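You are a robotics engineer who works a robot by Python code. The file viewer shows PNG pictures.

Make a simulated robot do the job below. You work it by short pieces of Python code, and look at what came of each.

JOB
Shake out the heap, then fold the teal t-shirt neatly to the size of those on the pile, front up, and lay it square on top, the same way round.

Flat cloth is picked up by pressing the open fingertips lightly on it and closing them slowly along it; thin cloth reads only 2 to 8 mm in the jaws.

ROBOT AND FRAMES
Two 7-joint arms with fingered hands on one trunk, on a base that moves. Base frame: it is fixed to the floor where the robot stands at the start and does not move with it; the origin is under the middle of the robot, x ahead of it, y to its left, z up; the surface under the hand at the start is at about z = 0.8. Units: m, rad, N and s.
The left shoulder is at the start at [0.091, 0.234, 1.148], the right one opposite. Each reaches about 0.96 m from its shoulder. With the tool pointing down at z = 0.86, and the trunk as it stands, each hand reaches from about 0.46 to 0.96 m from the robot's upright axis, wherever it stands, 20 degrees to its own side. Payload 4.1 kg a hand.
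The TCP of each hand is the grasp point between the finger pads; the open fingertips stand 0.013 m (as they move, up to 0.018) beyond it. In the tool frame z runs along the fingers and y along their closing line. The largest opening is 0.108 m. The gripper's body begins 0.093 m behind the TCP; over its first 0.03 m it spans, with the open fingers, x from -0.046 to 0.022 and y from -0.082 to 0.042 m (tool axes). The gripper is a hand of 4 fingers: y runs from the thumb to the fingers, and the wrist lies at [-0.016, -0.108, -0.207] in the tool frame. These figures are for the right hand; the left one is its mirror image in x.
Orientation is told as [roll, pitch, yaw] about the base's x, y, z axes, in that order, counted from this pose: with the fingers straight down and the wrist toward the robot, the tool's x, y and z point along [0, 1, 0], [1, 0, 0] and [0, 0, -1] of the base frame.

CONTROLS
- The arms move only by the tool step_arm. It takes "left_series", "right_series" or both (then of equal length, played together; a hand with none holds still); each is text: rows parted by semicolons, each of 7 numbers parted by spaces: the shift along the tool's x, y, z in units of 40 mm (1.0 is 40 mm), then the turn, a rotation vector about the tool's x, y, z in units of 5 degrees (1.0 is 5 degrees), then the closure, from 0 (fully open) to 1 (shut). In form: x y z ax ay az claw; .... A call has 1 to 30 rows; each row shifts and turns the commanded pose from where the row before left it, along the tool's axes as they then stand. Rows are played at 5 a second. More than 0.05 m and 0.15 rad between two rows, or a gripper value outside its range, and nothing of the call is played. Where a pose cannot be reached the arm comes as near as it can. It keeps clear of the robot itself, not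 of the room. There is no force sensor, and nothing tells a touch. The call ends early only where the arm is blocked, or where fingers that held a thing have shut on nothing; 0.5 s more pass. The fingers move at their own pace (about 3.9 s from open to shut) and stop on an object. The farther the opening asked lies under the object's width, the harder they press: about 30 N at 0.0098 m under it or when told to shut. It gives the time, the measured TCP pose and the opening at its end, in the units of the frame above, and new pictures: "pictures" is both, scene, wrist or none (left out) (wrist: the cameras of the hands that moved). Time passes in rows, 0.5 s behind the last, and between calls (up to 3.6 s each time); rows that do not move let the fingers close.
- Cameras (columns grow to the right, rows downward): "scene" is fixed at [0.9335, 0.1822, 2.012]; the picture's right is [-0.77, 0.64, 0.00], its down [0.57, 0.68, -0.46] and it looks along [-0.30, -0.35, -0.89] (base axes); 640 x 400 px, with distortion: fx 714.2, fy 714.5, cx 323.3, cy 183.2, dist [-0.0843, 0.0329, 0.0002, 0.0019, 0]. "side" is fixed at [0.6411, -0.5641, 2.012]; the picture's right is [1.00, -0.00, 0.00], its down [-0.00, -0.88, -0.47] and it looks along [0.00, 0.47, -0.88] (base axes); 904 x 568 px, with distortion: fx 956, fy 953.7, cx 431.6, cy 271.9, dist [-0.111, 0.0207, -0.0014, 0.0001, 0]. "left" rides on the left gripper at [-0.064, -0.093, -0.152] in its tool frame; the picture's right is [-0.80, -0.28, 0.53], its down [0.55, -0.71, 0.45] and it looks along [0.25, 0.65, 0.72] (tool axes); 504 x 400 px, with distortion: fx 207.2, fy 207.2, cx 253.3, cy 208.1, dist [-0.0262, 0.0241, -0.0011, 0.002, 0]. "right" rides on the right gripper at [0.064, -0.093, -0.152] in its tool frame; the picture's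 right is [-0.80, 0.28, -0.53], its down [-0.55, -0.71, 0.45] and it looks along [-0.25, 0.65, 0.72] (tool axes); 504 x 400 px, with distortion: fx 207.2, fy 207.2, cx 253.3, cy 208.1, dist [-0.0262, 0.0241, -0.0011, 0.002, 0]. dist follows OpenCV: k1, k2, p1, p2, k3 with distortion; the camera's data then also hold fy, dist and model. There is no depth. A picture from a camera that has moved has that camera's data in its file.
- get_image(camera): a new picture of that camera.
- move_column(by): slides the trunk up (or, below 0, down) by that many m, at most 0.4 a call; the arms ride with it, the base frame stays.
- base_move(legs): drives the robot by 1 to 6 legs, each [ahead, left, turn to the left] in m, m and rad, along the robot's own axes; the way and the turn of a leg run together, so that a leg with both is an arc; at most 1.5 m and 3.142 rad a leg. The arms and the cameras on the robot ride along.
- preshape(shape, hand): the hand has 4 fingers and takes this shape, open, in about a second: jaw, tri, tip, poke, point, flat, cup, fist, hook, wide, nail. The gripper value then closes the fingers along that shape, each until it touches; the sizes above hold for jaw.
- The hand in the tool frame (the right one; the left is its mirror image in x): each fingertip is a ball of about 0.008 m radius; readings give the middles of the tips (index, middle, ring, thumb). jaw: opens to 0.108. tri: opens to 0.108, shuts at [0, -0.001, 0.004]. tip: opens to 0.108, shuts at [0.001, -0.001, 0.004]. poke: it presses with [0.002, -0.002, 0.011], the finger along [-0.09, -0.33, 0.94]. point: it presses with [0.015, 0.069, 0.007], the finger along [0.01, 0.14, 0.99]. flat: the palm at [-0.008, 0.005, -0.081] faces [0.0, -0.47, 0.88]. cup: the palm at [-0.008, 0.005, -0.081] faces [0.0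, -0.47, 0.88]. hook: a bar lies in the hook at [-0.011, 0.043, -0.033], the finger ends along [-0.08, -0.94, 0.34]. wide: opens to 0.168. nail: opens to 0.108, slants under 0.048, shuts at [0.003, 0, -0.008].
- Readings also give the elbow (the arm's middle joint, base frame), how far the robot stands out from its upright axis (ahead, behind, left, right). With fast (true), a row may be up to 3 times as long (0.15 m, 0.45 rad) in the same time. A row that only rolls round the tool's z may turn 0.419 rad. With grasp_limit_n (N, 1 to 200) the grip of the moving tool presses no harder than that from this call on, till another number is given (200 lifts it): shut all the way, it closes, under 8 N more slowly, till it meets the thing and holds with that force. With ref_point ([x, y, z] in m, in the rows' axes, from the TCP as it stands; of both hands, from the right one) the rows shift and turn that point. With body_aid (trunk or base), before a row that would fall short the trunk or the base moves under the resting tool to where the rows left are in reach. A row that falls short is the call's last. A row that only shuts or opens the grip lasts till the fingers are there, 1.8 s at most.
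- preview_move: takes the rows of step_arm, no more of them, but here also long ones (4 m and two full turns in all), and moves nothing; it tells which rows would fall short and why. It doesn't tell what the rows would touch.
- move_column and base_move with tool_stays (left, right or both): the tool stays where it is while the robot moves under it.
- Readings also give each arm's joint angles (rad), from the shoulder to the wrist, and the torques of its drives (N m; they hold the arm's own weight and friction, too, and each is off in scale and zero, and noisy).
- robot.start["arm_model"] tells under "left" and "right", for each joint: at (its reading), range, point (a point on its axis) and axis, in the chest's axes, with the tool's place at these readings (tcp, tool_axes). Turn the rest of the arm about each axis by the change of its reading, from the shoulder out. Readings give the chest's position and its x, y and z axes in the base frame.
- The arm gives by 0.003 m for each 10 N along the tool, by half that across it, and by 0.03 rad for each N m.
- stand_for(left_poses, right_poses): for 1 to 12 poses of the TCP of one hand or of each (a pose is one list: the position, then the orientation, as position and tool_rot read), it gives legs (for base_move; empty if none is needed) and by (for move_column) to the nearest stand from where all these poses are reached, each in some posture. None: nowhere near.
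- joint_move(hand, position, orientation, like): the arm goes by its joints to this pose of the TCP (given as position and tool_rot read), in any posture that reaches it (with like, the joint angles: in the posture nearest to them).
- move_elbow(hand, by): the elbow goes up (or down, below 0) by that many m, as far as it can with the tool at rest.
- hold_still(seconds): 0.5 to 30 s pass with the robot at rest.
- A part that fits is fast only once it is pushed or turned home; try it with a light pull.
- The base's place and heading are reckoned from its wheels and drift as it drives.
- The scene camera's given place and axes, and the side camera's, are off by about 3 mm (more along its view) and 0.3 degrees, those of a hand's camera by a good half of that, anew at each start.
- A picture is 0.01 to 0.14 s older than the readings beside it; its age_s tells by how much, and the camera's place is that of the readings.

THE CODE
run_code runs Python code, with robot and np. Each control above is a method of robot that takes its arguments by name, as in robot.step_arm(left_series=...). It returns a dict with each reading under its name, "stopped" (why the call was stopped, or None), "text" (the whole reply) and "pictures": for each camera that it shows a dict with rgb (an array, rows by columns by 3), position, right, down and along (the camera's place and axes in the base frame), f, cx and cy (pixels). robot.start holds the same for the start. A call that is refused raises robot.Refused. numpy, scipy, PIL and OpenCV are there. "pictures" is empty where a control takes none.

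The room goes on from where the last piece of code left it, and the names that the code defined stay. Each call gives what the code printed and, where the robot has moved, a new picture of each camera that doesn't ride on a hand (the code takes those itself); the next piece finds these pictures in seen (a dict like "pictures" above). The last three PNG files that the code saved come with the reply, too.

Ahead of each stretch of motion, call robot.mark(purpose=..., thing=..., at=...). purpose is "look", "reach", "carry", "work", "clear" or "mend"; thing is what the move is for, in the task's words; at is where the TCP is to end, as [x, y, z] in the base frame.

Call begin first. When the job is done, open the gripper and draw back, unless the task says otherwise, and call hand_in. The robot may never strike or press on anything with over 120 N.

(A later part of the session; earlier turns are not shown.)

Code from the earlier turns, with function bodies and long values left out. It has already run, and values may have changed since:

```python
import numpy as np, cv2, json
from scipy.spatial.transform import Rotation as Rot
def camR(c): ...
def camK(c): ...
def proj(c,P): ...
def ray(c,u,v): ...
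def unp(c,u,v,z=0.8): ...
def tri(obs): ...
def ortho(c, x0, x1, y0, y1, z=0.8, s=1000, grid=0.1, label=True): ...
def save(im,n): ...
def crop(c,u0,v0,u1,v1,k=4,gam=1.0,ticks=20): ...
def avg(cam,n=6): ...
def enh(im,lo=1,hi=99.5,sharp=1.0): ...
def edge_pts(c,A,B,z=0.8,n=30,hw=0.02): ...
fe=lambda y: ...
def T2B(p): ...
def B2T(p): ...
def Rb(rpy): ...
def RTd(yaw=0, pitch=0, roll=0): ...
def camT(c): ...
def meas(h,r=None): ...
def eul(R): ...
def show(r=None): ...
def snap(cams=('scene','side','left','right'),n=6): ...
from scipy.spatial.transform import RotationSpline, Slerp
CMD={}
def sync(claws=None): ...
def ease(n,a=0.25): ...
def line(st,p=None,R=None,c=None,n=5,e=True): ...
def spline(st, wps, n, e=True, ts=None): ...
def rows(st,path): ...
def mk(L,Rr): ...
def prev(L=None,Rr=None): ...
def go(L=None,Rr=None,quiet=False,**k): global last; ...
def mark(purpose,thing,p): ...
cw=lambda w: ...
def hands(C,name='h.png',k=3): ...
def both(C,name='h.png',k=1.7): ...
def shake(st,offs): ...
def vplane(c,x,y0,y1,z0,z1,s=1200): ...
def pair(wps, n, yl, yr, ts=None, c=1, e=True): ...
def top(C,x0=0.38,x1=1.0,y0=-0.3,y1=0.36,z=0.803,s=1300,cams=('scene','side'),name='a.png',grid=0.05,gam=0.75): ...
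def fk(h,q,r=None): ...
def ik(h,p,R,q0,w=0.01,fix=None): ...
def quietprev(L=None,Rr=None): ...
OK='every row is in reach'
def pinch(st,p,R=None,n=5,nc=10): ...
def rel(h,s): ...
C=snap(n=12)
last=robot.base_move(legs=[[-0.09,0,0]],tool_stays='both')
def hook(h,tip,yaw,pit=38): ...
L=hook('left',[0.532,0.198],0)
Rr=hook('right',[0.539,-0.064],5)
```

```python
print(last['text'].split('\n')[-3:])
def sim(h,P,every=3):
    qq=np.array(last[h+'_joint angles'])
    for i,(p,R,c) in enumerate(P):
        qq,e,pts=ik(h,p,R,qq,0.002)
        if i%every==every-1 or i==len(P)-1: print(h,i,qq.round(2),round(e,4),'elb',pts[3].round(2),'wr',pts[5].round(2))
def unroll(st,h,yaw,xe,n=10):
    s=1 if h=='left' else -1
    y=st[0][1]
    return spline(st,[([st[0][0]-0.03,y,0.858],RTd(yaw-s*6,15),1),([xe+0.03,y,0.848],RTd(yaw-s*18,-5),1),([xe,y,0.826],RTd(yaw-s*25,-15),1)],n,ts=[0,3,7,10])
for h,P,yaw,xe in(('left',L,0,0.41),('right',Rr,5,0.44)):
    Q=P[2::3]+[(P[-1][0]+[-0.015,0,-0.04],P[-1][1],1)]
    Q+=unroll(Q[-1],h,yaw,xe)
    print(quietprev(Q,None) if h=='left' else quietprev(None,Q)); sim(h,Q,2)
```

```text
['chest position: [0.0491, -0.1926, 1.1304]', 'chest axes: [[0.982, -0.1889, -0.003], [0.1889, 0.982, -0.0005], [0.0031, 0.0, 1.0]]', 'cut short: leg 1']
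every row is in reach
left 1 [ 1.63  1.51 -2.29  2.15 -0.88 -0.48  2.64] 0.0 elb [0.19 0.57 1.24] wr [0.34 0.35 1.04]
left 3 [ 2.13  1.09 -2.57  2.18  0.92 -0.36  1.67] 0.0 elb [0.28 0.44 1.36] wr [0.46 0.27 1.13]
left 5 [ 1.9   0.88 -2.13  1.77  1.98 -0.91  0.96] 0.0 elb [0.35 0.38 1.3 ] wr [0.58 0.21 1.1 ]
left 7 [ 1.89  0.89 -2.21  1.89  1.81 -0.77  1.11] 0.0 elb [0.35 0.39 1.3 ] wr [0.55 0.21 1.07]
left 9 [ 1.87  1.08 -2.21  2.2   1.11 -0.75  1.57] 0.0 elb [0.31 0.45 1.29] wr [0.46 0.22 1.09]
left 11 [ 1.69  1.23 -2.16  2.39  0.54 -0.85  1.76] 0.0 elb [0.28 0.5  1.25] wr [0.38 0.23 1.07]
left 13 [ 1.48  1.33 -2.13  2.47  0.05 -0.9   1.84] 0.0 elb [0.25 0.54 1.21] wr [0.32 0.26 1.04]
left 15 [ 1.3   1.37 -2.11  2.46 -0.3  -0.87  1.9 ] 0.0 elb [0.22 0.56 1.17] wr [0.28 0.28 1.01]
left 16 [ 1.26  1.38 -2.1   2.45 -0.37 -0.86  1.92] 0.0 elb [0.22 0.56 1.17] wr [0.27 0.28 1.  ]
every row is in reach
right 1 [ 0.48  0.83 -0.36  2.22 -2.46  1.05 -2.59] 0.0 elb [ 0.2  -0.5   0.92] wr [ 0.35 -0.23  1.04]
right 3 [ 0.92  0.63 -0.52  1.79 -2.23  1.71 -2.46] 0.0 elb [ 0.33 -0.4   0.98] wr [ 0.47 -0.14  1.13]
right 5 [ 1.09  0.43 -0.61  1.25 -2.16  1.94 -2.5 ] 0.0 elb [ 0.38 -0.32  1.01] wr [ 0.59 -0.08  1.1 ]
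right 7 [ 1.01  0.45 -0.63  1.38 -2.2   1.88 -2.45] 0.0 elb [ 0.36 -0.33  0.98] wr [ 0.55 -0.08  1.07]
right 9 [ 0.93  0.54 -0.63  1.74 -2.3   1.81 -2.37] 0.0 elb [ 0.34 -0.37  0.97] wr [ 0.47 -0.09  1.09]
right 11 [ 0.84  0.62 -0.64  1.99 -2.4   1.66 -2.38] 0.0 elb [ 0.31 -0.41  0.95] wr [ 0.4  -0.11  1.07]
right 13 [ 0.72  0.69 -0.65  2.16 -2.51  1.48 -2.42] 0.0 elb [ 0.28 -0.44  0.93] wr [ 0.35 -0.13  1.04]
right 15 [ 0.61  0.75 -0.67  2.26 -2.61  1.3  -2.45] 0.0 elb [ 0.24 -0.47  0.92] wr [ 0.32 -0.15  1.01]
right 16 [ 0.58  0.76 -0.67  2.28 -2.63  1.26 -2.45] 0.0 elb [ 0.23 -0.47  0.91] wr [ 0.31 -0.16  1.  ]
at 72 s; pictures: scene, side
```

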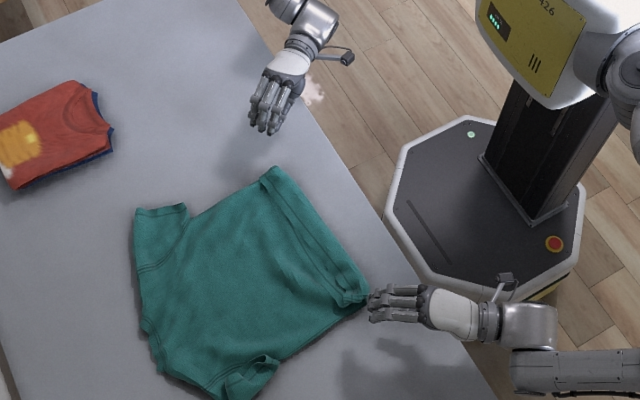

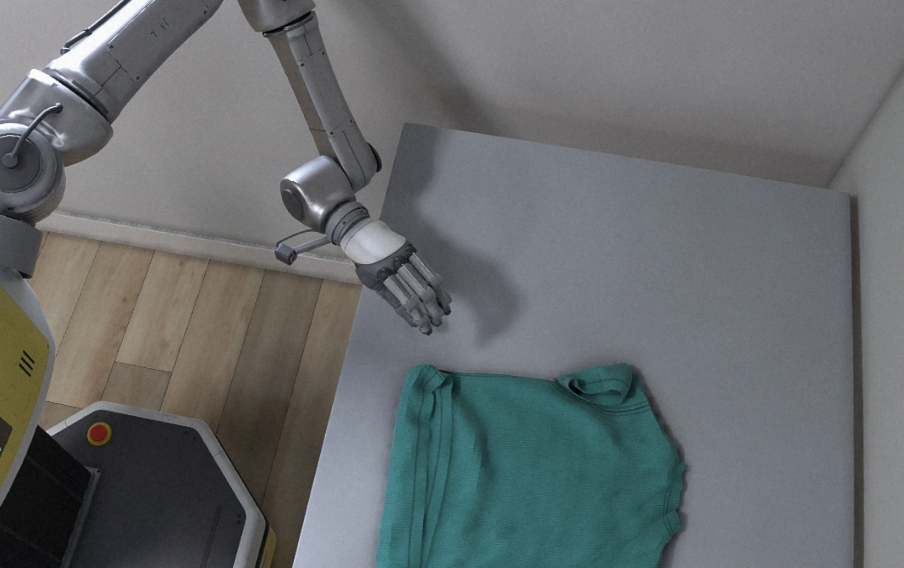

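```python
mark('mend','rolled hem of the teal t-shirt',L[-1][0])
go(L,Rr)
C=snap(n=4)
def tips(h,r=None):
    r=r or last;p,R=meas(h,r);return p+np.array(r[h+'_fingertips'])@R.T
print(tips('left').round(3),tips('right').round(3))
hands(C,k=4)
def dots(c,pts,box,k=4,col=(255,0,0)):
    im=crop(c,*box,k,0.8)
    for u,v in proj(c,pts): cv2.circle(im,(int((u-box[0]+.5)*k),int((v-box[1]+.5)*k)),4,col,-1)
    return im
save(np.hstack([dots(C['left'],[[0.5299,0.215,0.8287],[0.5363,0.1892,0.8306],[0.4938,0.219,0.832]],(190,160,400,350)),dots(C['right'],[[0.5391,-0.0772,0.8294],[0.498,-0.0932,0.8131]],(104,160,314,350))]),'h.png')
```

```text
t 76.7 stopped None
left [0.5372 0.1991 0.8749] ypr [ 0. 38.  0.] w 0.0374 elb [0.35 0.37 1.31] q [ 1.94  0.88 -2.19  1.79  2.01 -0.87  0.95] tau [22.58, 6.44, 5.77, -4.92, -0.89, 0.02, 0.09]
right [ 0.5443 -0.0629  0.8753] ypr [ 5.2 38.  -0.1] w 0.0355 elb [ 0.39 -0.34  1.06] q [ 1.21  0.55 -0.88  1.25 -1.9   1.77 -2.4 ] tau [36.12, 5.86, 7.06, 3.33, 0.58, -0.11, -0.1]
base [-0.0631 -0.0023] 0.21 chest z 1.1307
 err left [ 0.2  1.1 -0.1] [ 0. -0.  0.]; err right [0.3 0.7 0.3] [-0.1 -0.   0.3];
["left joints allow a turn about the tool's z of: [2.094, -2.094]", "right joints allow a turn about the tool's z of: [1.571, -0.524]"]
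[[0.555 0.19  0.856]
 [0.556 0.208 0.856]
 [0.558 0.227 0.859]
 [0.515 0.201 0.888]] [[ 0.561 -0.054  0.857]
 [ 0.564 -0.072  0.857]
 [ 0.567 -0.089  0.859]
 [ 0.522 -0.067  0.889]]
at 77 s; pictures: scene, side, h.png
```

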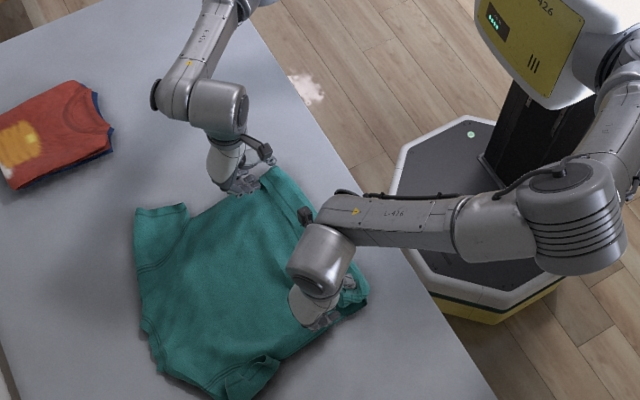

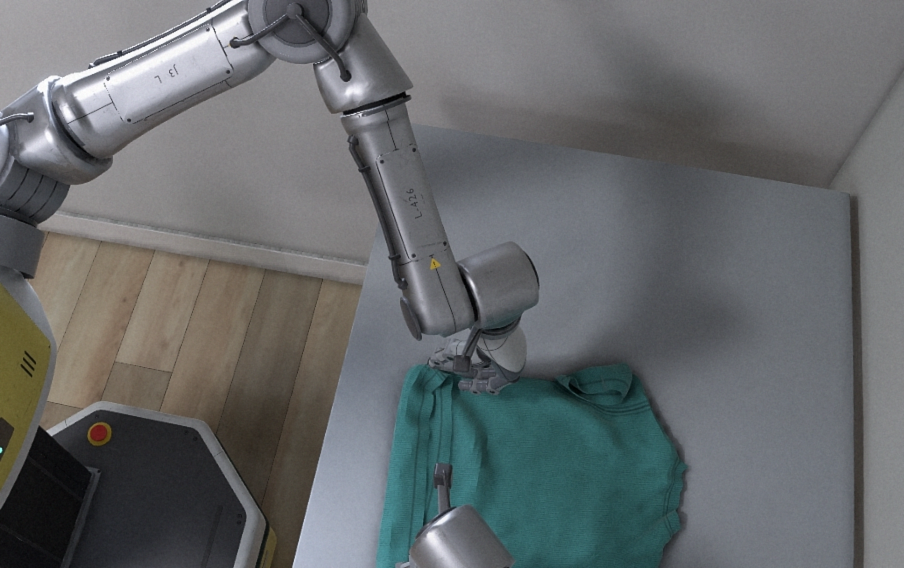

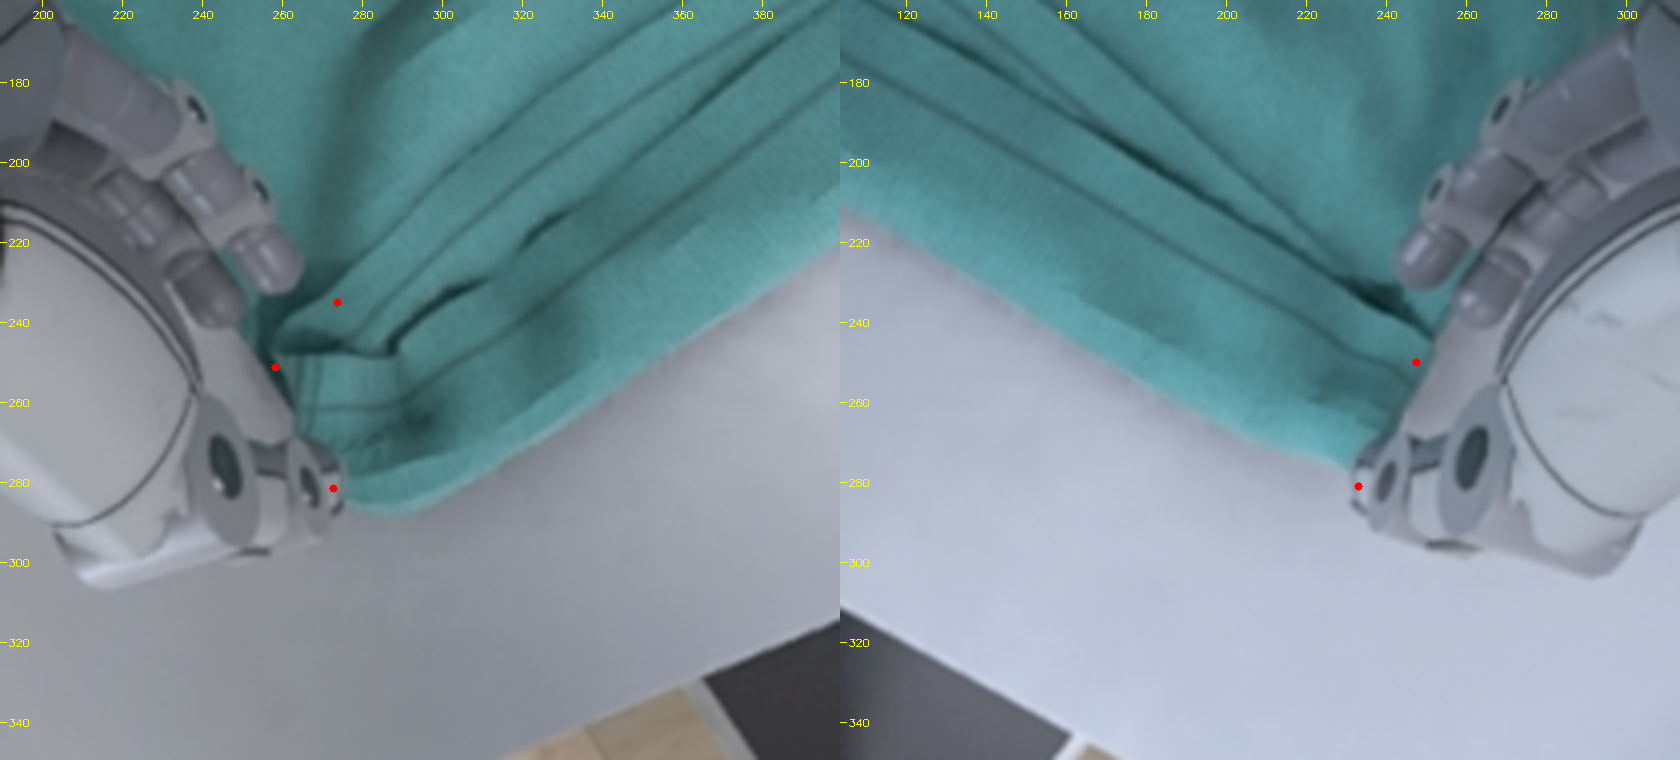

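```python
def under(h,p1,p2,p3):
    P=spline(CMD[h],[(p1,None,None),(p2,None,None)],9,ts=[0,5,9])
    P+=line(P[-1],p3,c=1,n=8,e=False);P+=[P[-1]]
    return P
L=under('left',[0.538,0.200,0.8335],[0.508,0.200,0.8335],[0.519,0.200,0.834])
Rr=under('right',[0.546,-0.069,0.8325],[0.515,-0.071,0.8325],[0.526,-0.070,0.832])
mark('mend','rolled hem of the teal t-shirt',L[-1][0])
go(L,Rr)
C=snap(n=3);hands(C,k=4)
print(last['left_fingertips'],last['right_fingertips'])
```

```text
t 80.8 stopped None
left [0.5184 0.201  0.8336] ypr [-0.1 38.  -0. ] w 0.0084 elb [0.35 0.38 1.29] q [ 1.87  0.89 -2.19  1.86  1.88 -0.81  1.06] tau [22.68, 7.05, 5.58, -3.36, -0.93, -0.03, 0.1]
right [ 0.5256 -0.0689  0.8324] ypr [ 5.2 38.  -0.1] w 0.0 elb [ 0.38 -0.35  1.03] q [ 1.14  0.56 -0.92  1.32 -1.92  1.71 -2.37] tau [34.72, 6.22, 7.0, 3.31, 0.58, -0.1, -0.09]
base [-0.0631 -0.0023] 0.21 chest z 1.1298
 err left [-0.6  1.  -0.4] [-0.  -0.  -0.1]; err right [-0.4  1.1  0.4] [-0.1 -0.   0.3];
["left joints allow a turn about the tool's z of: [2.094, -2.094]", "right joints allow a turn about the tool's z of: [1.571, -0.524]"]
[[-0.0008, 0.013, 0.0046], [0.0108, 0.0071, 0.0018], [0.0276, 0.0067, 0.0008], [-0.0021, -0.0021, -0.0008]] [[0.0089, 0.0055, 0.0046], [-0.0103, 0.0044, 0.0061], [-0.0284, 0.0006, 0.001], [0.0006, -0.0056, 0.0047]]
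at 81 s; pictures: scene, side, h.png
```

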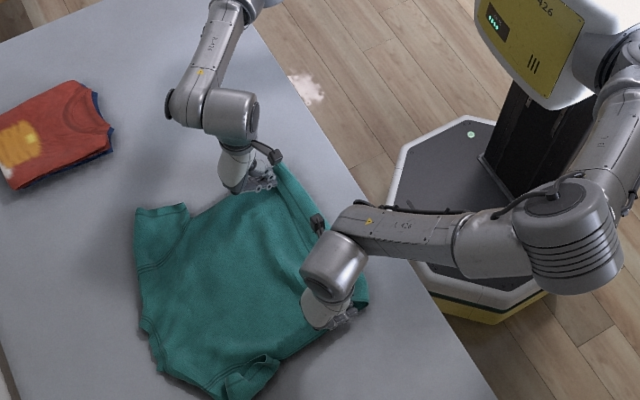

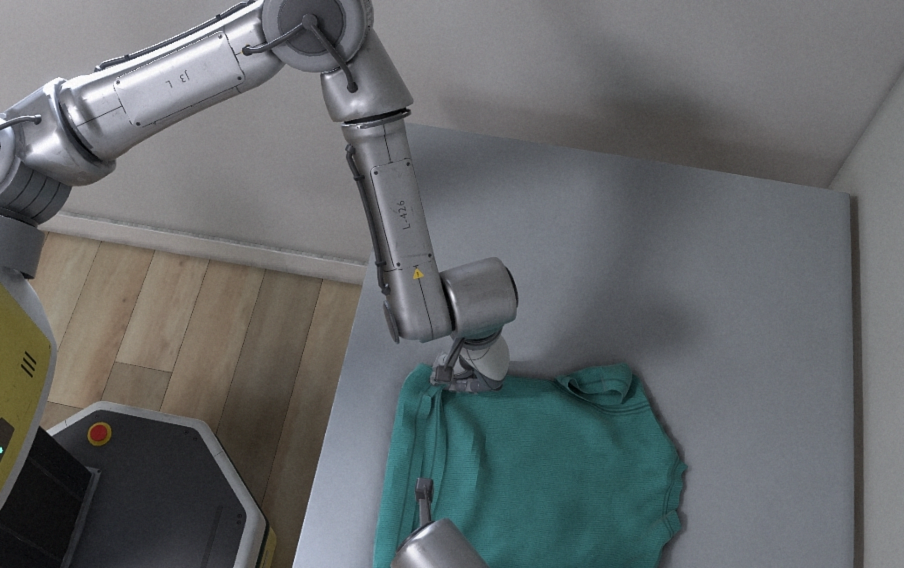

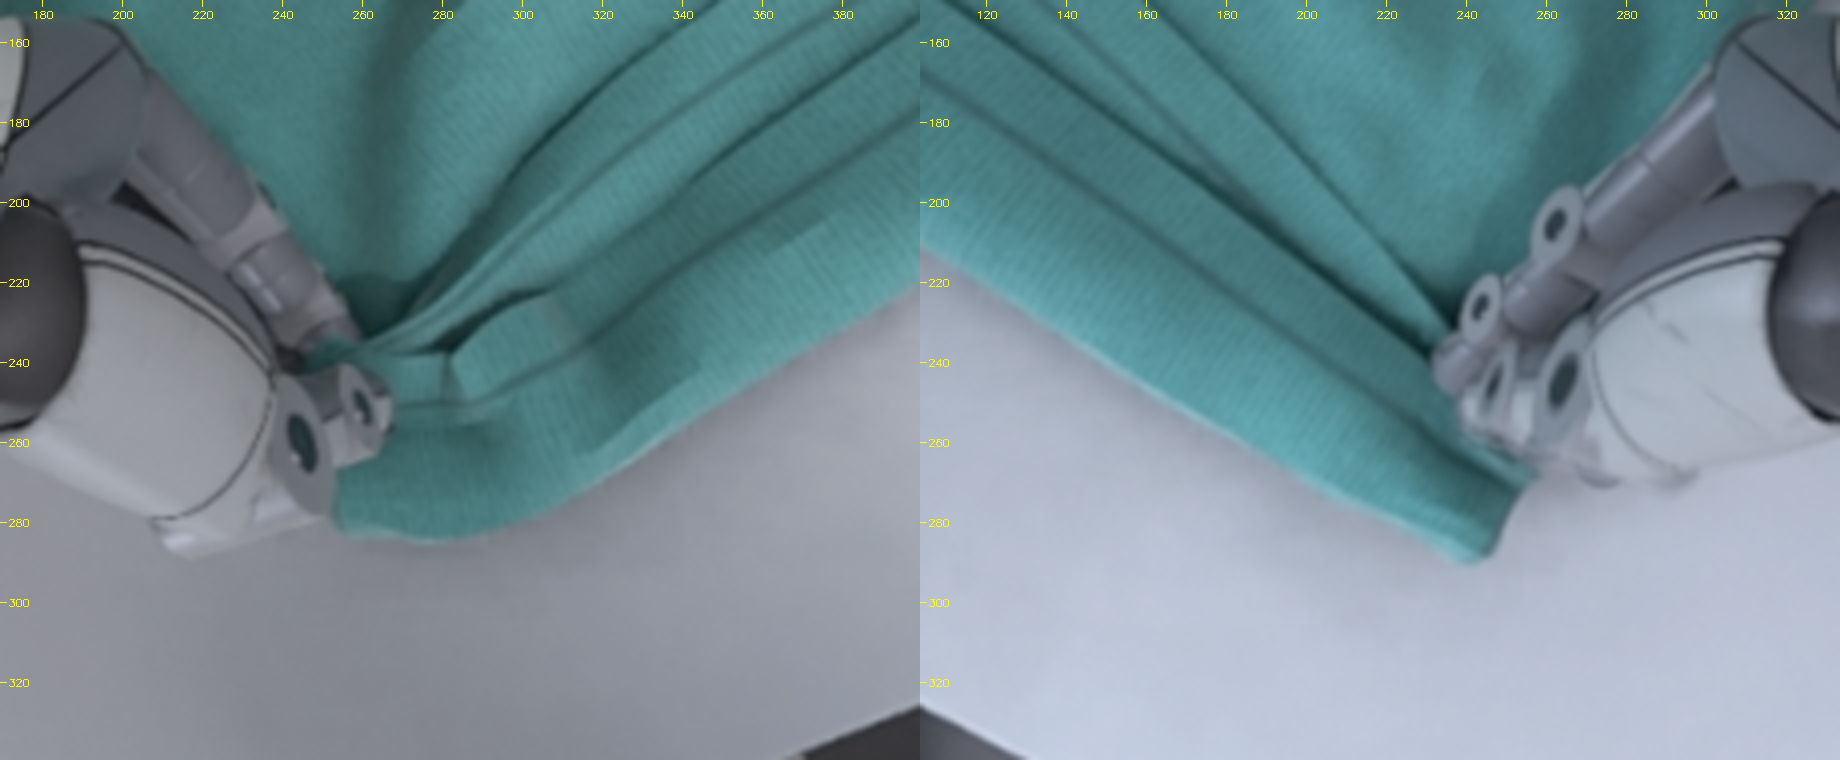

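```python
C=snap(n=1)
save(np.hstack([enh(crop(C['right'],190,200,300,305,8,0.7,10)),enh(crop(C['scene'],235,140,319,224,10,0.7,10))]),'a.png')
```

```text
at 82 s; pictures: a.png
```

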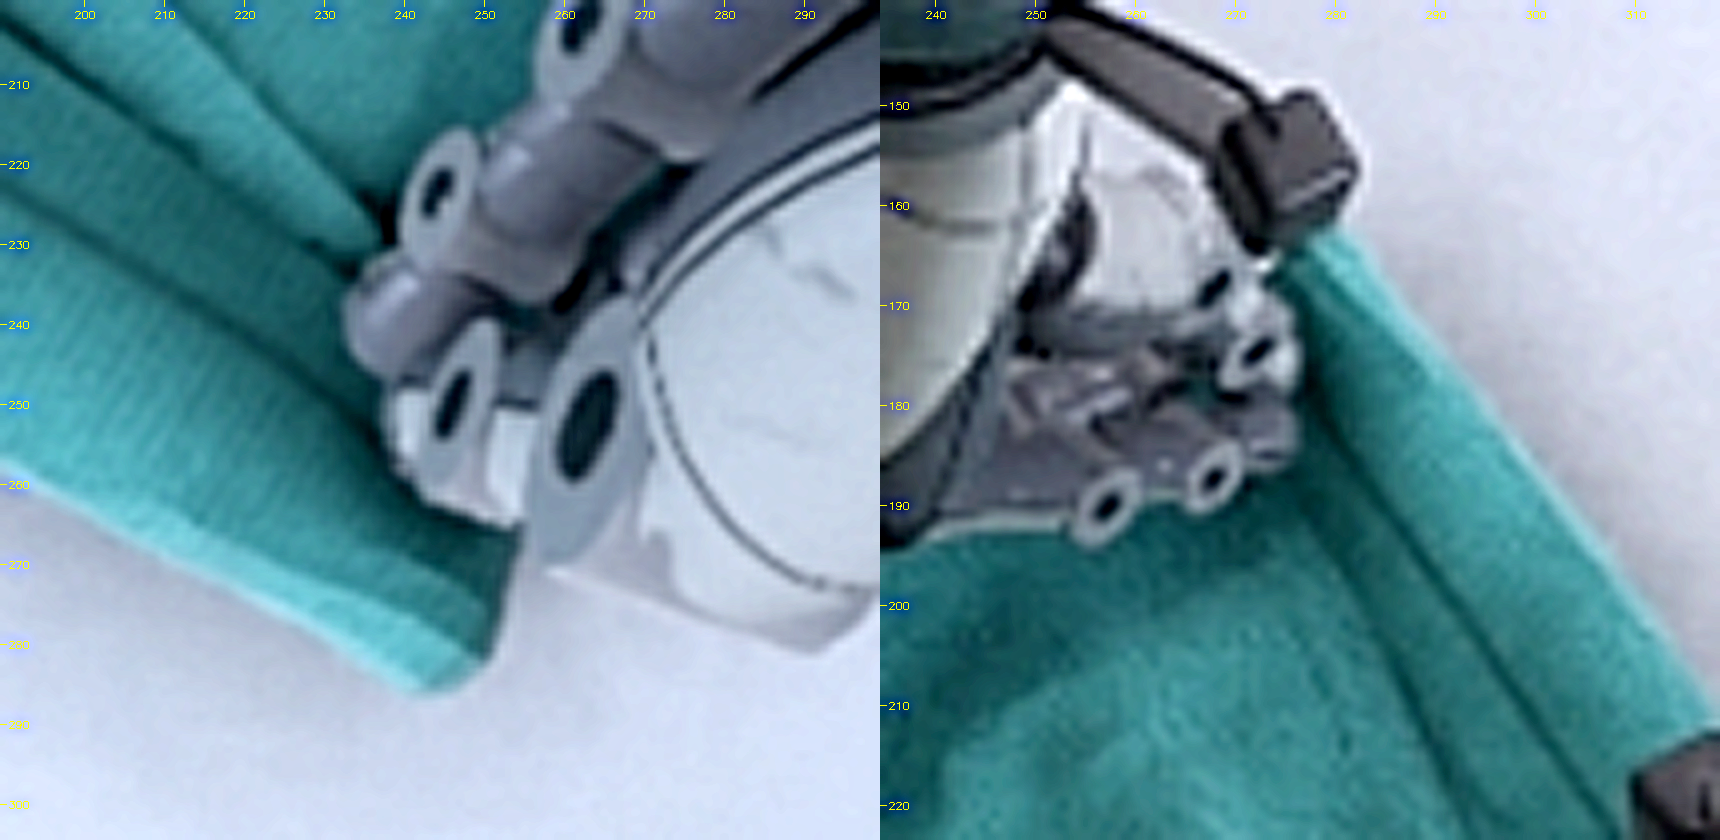

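```python
for z in(0.808,0.815,0.822):
    print(z,[unp(C['right'],*p,z).round(3)[:2] for p in[(233,234),(237,227),(214,218),(253,267),(243,286)]])
print(tips('right').round(4),tips('left').round(4))
print(tri([(C['right'],243,286),(C['scene'],279,162)]))
```

```text
0.808 [array([ 0.527, -0.054]), array([ 0.535, -0.053]), array([ 0.528, -0.029]), array([ 0.513, -0.092]), array([ 0.491, -0.096])]
0.815 [array([ 0.527, -0.052]), array([ 0.535, -0.051]), array([ 0.528, -0.028]), array([ 0.514, -0.089]), array([ 0.493, -0.093])]
0.822 [array([ 0.528, -0.05 ]), array([ 0.535, -0.049]), array([ 0.529, -0.027]), array([ 0.514, -0.086]), array([ 0.495, -0.09 ])]
[[ 0.5262 -0.0599  0.8254]
 [ 0.5262 -0.0792  0.8249]
 [ 0.5281 -0.0972  0.8313]
 [ 0.5182 -0.069   0.8321]] [[0.5258 0.2002 0.822 ]
 [0.5229 0.2118 0.8278]
 [0.5232 0.2286 0.8288]
 [0.5172 0.1989 0.8355]]
(array([ 0.49459399, -0.08729689,  0.83072142]), array([0.0023, 0.0023]))
at 82 s; pictures: none, as the robot has not moved
```

```python
def fingerTCP(x,y,z,R,off=(0,0.005,0.005)): return np.array([x,y,z])-R@np.array(off)
R1=RTd(5,38);R2=RTd(12,22);R3=RTd(20,8)
Rr=line(CMD['right'],fingerTCP(0.531,-0.067,0.8125,R1),n=3)
Rr+=spline(Rr[-1],[(fingerTCP(0.475,-0.074,0.8125,R2),R2,1),(fingerTCP(0.418,-0.082,0.8115,R3),R3,1)],14)
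L=line(CMD['left'],[0.512,0.201,0.846],RTd(0,33),n=3)
L+=spline(L[-1],[([0.475,0.202,0.862],RTd(-5,14),1),([0.435,0.203,0.85],RTd(-12,-4),1),([0.409,0.204,0.824],RTd(-18,-12),1)],14)
t=quietprev(L,Rr);print(t)
if OK in t:
    mark('mend','rolled hem of the teal t-shirt',L[-1][0])
    go(L,Rr)
    C=snap(n=3);both(C);top(C,x0=0.34,x1=0.92)
```

```text
every row is in reach
t 86.1 stopped None
left [0.4088 0.2058 0.8236] ypr [-18.1 -11.7   0.2] w 0.0074 elb [0.24 0.55 1.18] q [ 1.34  1.34 -2.18  2.5  -0.26 -1.    1.97] tau [13.97, 7.93, 5.12, 3.06, -1.17, -0.32, 0.15]
right [ 0.4141 -0.082   0.8183] ypr [19.7  7.8 -0. ] w 0.0 elb [ 0.32 -0.45  1.01] q [ 0.94  0.81 -0.96  2.16 -2.3   1.52 -2.11] tau [25.3, 5.77, 6.71, 2.81, 0.23, -0.16, -0.08]
base [-0.0631 -0.0023] 0.21 chest z 1.1312
 err left [-0.2  1.8 -0.4] [ 0.3  0.2 -0. ]; err right [0.1 1.4 1.2] [ 0.1 -0.2 -0.3];
["left joints allow a turn about the tool's z of: [5.934, -0.175]", "right joints allow a turn about the tool's z of: [5.411, -0.698]"]
at 86 s; pictures: scene, side, h.png, a.png
```

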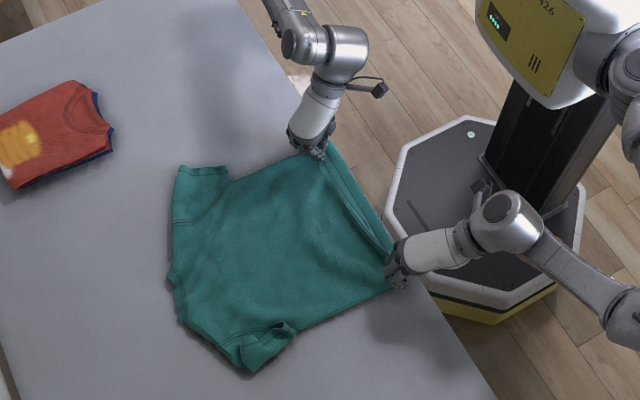

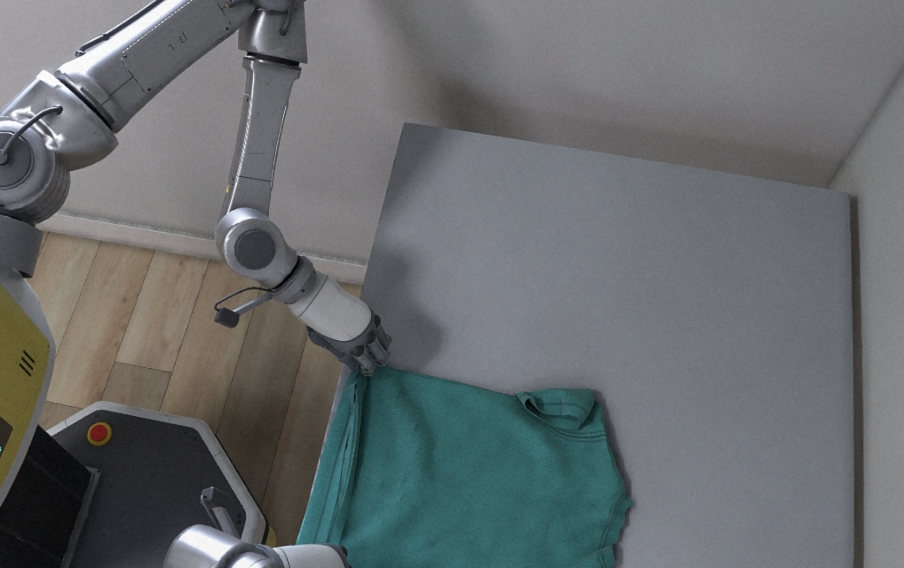

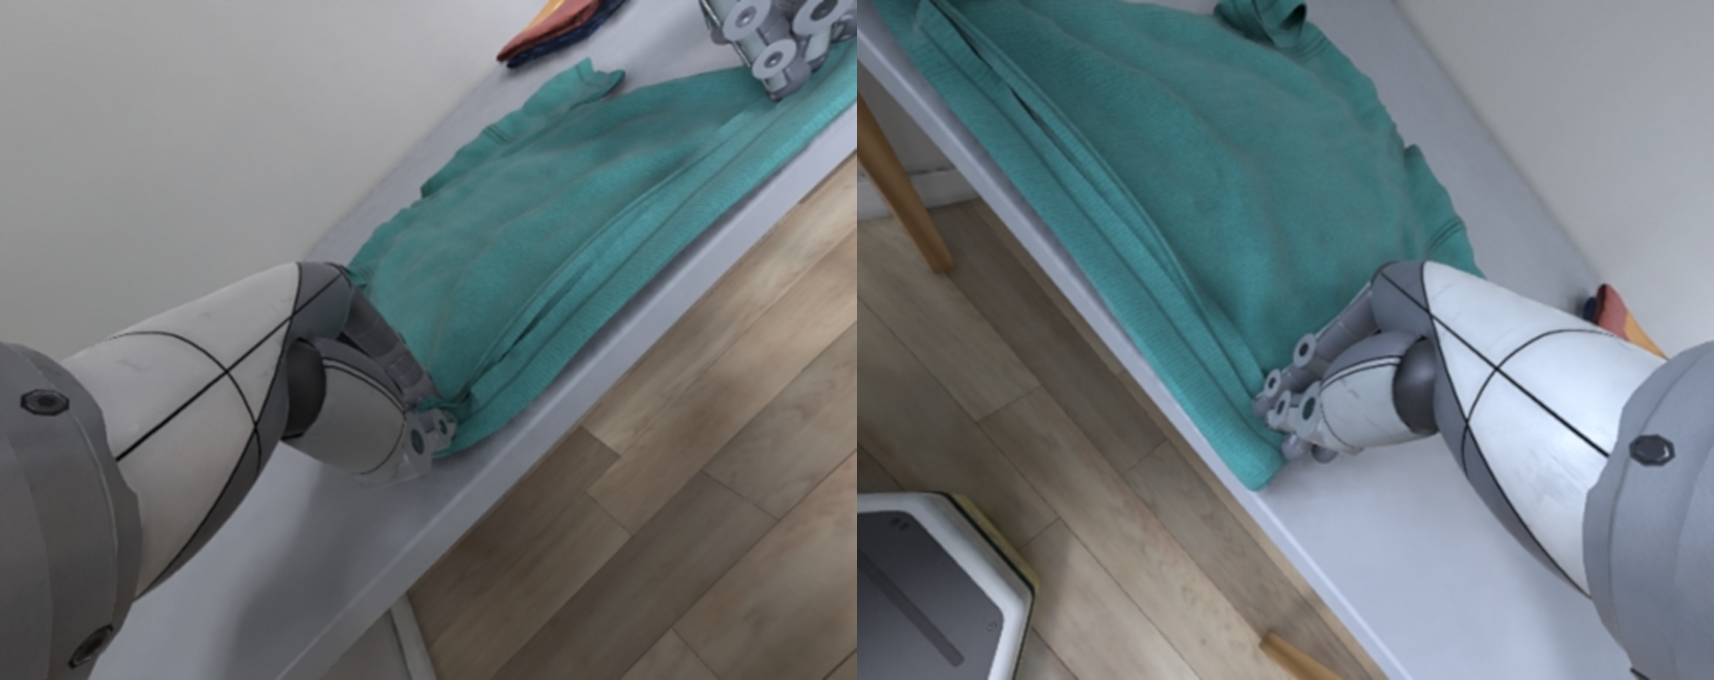

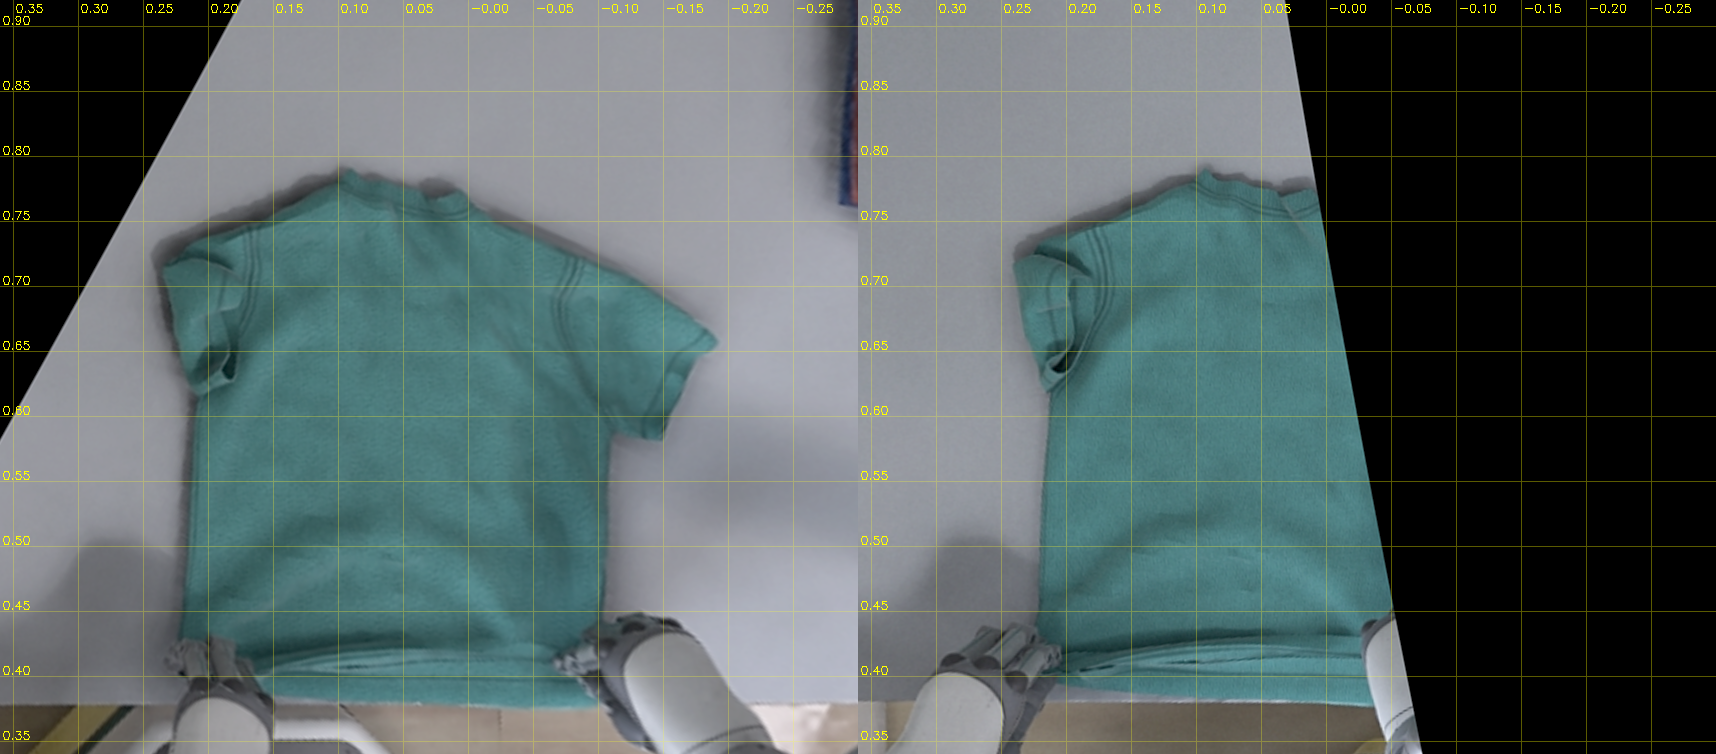

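```python
for xl,yl,pl in[(0.375,-35,-8),(0.375,-45,-15),(0.385,-35,-8),(0.39,-35,-15),(0.38,-50,-5)]:
    L=line(CMD['left'],[xl,0.207,0.821],RTd(yl,pl),n=8)
    t=quietprev(L,None);print(xl,yl,pl,t[:120])
    if OK in t: break
Rr=spline(CMD['right'],[([0.378,-0.084,0.8168],RTd(24,6),1),([0.352,-0.085,0.813],RTd(27,5),1)],8)
t=quietprev(L,Rr);print(t)
if OK in t:
    mark('mend','rolled hem of the teal t-shirt',Rr[-1][0])
    go(L,Rr)
    C=snap(n=3);both(C);top(C,x0=0.28,x1=0.86)
```

```text
0.375 -35 -8 every row is in reach
every row is in reach
t 88.2 stopped None
left [0.3743 0.2083 0.8206] ypr [-35.   -8.   -0.1] w 0.0023 elb [0.2  0.57 1.2 ] q [ 1.4   1.46 -2.26  2.47 -0.33 -0.65  1.79] tau [12.6, 7.63, 5.18, 2.61, -0.99, -0.33, 0.13]
right [ 0.3521 -0.0834  0.8139] ypr [27.   5.   0.1] w 0.0 elb [ 0.3  -0.47  1.  ] q [ 0.89  0.85 -0.98  2.37 -2.37  1.51 -2.09] tau [23.07, 5.69, 6.02, 3.1, 0.16, -0.32, 0.04]
base [-0.0631 -0.0023] 0.21 chest z 1.1303
 err left [-0.7  1.3 -0.4] [-0.1  0.  -0. ]; err right [0.1 1.6 0.9] [ 0.1  0.  -0. ];
["left joints allow a turn about the tool's z of: [5.236, -0.175]", "right joints allow a turn about the tool's z of: [5.411, -0.698]"]
at 89 s; pictures: scene, side, h.png, a.png
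```

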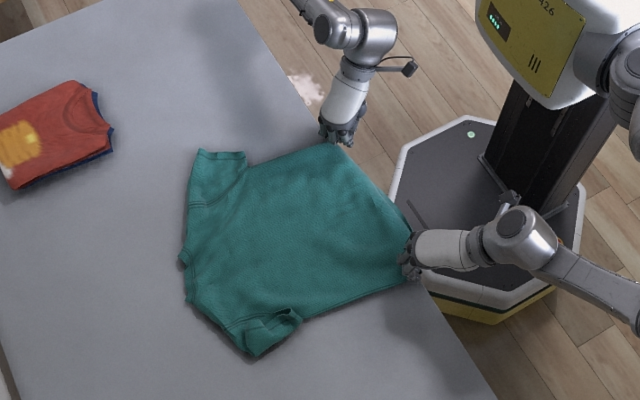

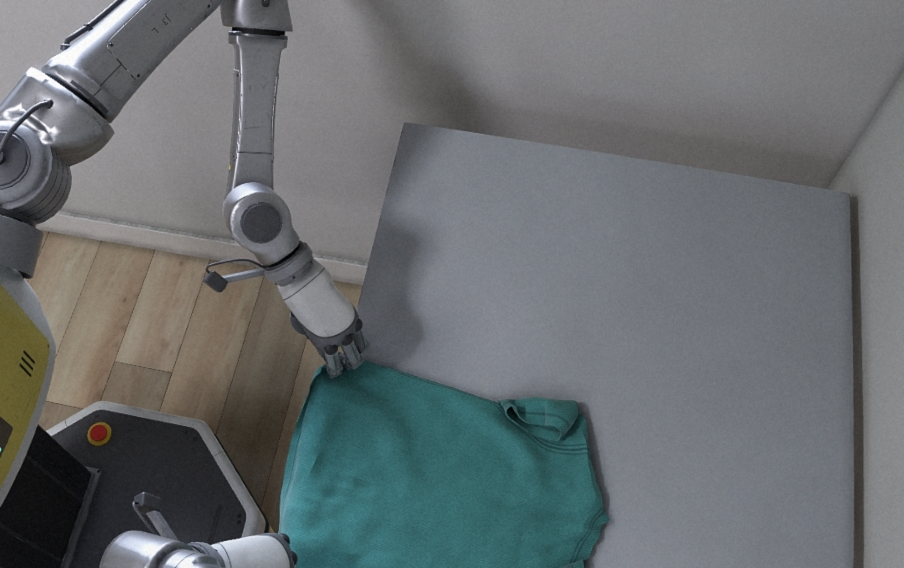

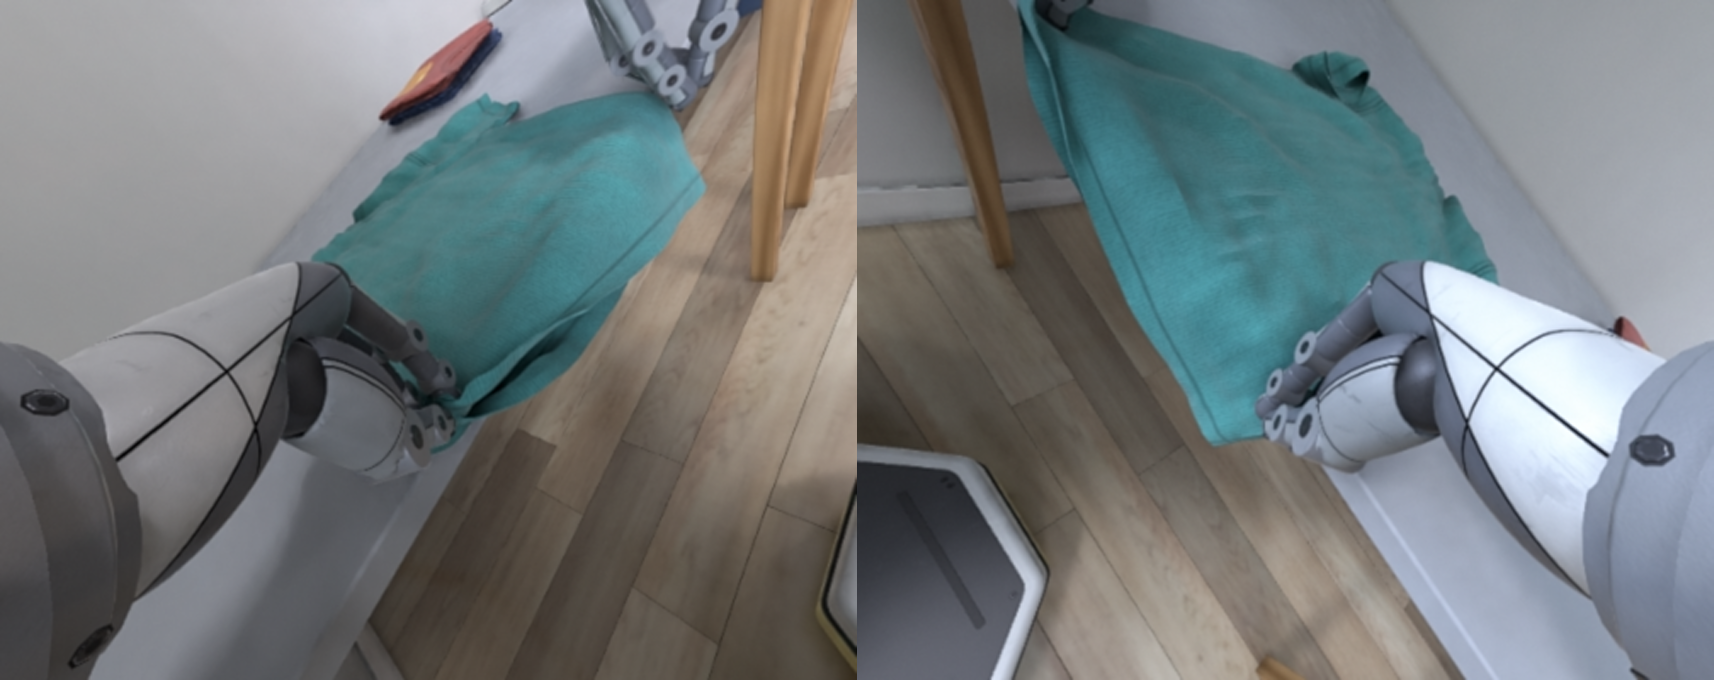

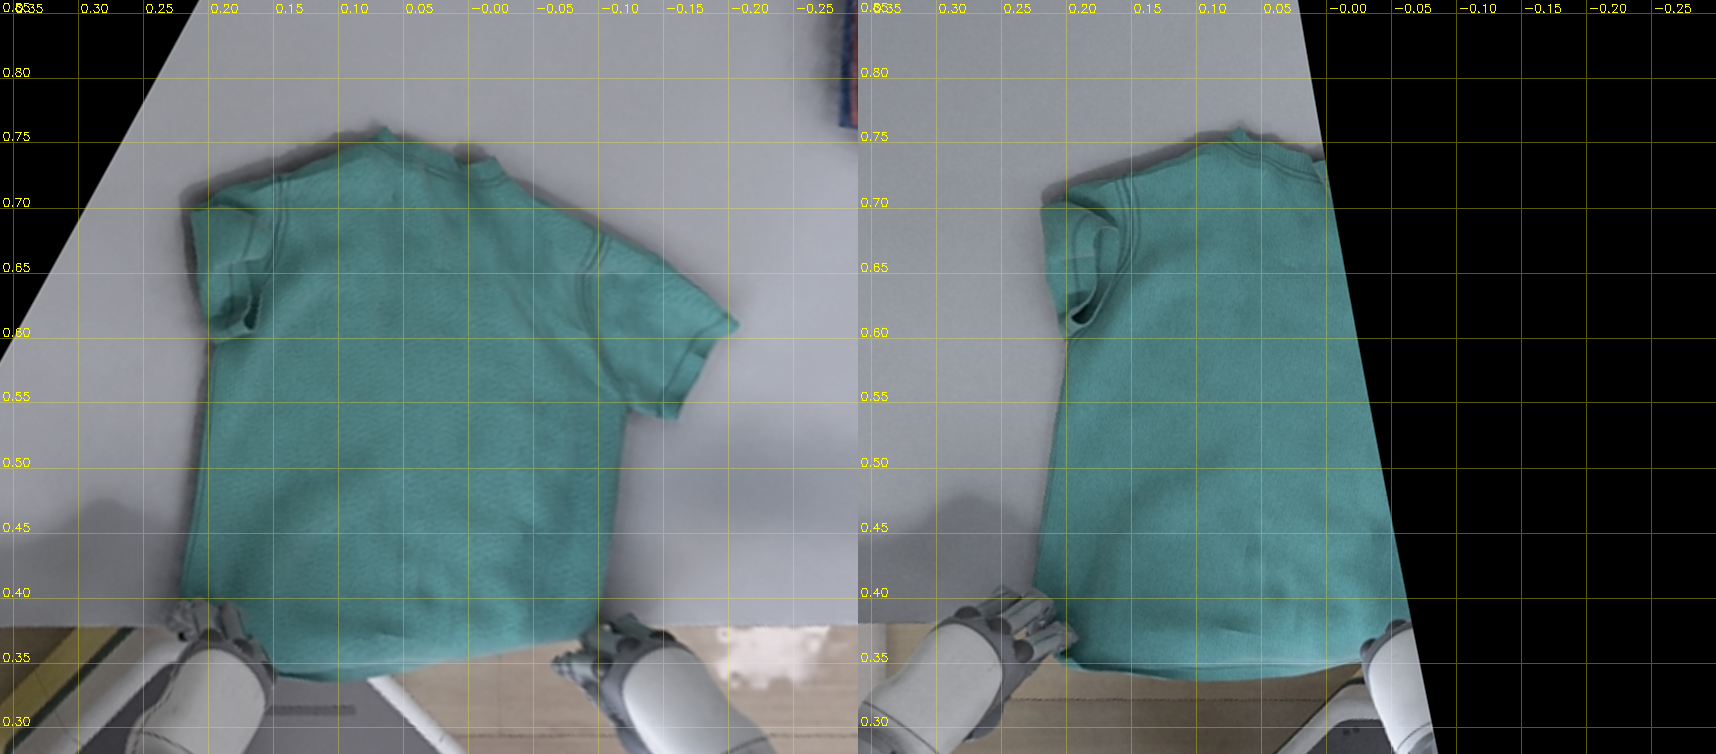

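```python
def frame(o,yaw):
    a=np.array([np.cos(np.radians(yaw)),np.sin(np.radians(yaw)),0]);b=np.array([-a[1],a[0],0])
    return lambda A,B,z:np.array([o[0],o[1],0])+A*a+B*b+np.array([0,0,z])
F0=frame((0.750,0.022),-7.5)
pl=F0(-0.055,0.092,0.8125);pr=F0(-0.055,-0.092,0.8125);print(pl,pr)
cc=cw(0.008)
Rr=spline(CMD['right'],[([0.37,-0.09,0.86],RTd(27,5),cc),([0.55,-0.085,0.885],RTd(25,2),cc),(pr+[-0.004,0,0.03],RTd(22,0),cc),(pr,RTd(22,0),cc)],16,ts=[0,3,8,13,16])
L=[CMD['left']]*9+line(CMD['left'],c=cw(0.022),n=5,e=False)
L+=spline(L[-1],[([0.395,0.215,0.862],RTd(-38,0),cw(0.024)),([0.56,0.17,0.885],RTd(-36,0),cw(0.014)),(pl+[-0.004,0,0.03],RTd(-34,0),cc),(pl,RTd(-34,0),cc)],16,ts=[0,3,8,13,16])
t=quietprev(L,Rr);print(t)
if OK in t:
    mark('mend','shoulders of the teal t-shirt',pl)
    go(L,Rr)
    C=snap(n=3);both(C);top(C,x0=0.28,x1=0.86);print(tips('left').round(3),tips('right').round(3))
```

```text
[0.70747894 0.12039187 0.8125    ] [ 0.68346212 -0.06203399  0.8125    ]
every row is in reach
Traceback (most recent call last):
  File "code45", line 14, in <module>
    go(L,Rr)
    ~~^^^^^^
  File "code9", line 53, in go
    last=robot.step_arm(**kw,**k)
Refused: row 7 steps farther than a row can; nothing moved
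at 92 s; pictures: scene, side
```

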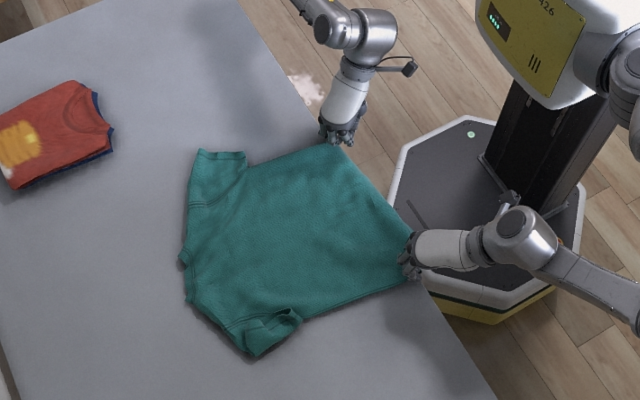

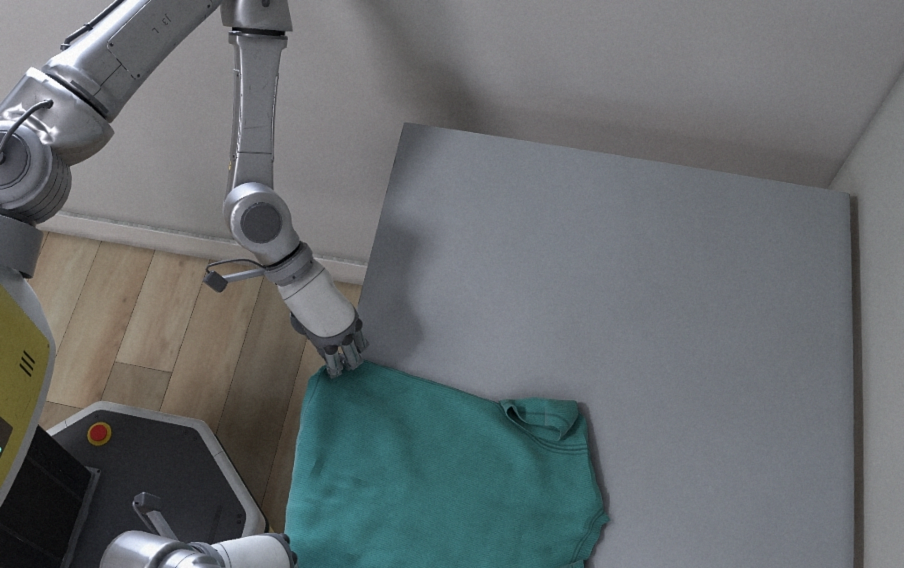

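```python
def quietprev(L=None,Rr=None,fast=False):
    kw,m=mk(L,Rr); m=np.max(m,0); k=3 if fast else 1
    if m[0]>0.0495*k or m[1]>0.149*k or max(len(L or []),len(Rr or []))>30: return f'TOO LONG {m}'
    r=robot.preview_move(**kw); return r['text'].split('\n')[0][:260]
Rr=spline(CMD['right'],[([0.37,-0.09,0.86],RTd(27,5),cc),([0.55,-0.085,0.885],RTd(25,2),cc),(pr+[-0.004,0,0.03],RTd(22,0),cc),(pr,RTd(22,0),cc)],17)
L=[CMD['left']]*8+line(CMD['left'],c=cw(0.022),n=5,e=False)
L+=spline(L[-1],[([0.395,0.215,0.862],RTd(-38,0),cw(0.024)),([0.56,0.17,0.885],RTd(-36,0),cw(0.014)),(pl+[-0.004,0,0.03],RTd(-34,0),cc),(pl,RTd(-34,0),cc)],17)
t=quietprev(L,Rr);print(t)
if OK in t:
    mark('mend','shoulders of the teal t-shirt',pl)
    go(L,Rr)
    C=snap(n=3);both(C);top(C,x0=0.28,x1=0.86);print(tips('left').round(3),tips('right').round(3))
```

```text
every row is in reach
t 98.2 stopped None
left [0.7086 0.1208 0.8145] ypr [-34.2  -0.2   0.2] w 0.0098 elb [0.39 0.36 1.22] q [ 1.68  0.74 -2.17  1.52  1.12 -0.22  1.03] tau [21.78, 8.97, 4.2, -4.0, -0.6, -0.09, 0.16]
right [ 0.6827 -0.0613  0.8141] ypr [22.   0.   0.2] w 0.0038 elb [ 0.37 -0.37  1.02] q [ 1.1   0.6  -0.91  1.27 -2.21  1.06 -2.71] tau [33.7, 6.74, 6.66, 4.44, 0.4, -0.17, -0.13]
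base [-0.0631 -0.0023] 0.21 chest z 1.1296
 err left [1.1 0.4 2. ] [ 0.  -0.3 -0.2]; err right [-0.7  0.7  1.6] [0.2 0.1 0. ];
["left joints allow a turn about the tool's z of: [0.175, -2.269]", "right joints allow a turn about the tool's z of: [1.92, -0.175]"]
[[0.713 0.108 0.811]
 [0.723 0.124 0.81 ]
 [0.734 0.136 0.815]
 [0.698 0.128 0.811]] [[ 0.688 -0.05   0.811]
 [ 0.693 -0.068  0.81 ]
 [ 0.697 -0.086  0.812]
 [ 0.674 -0.063  0.81 ]]
at 98 s; pictures: scene, side, h.png, a.png
```

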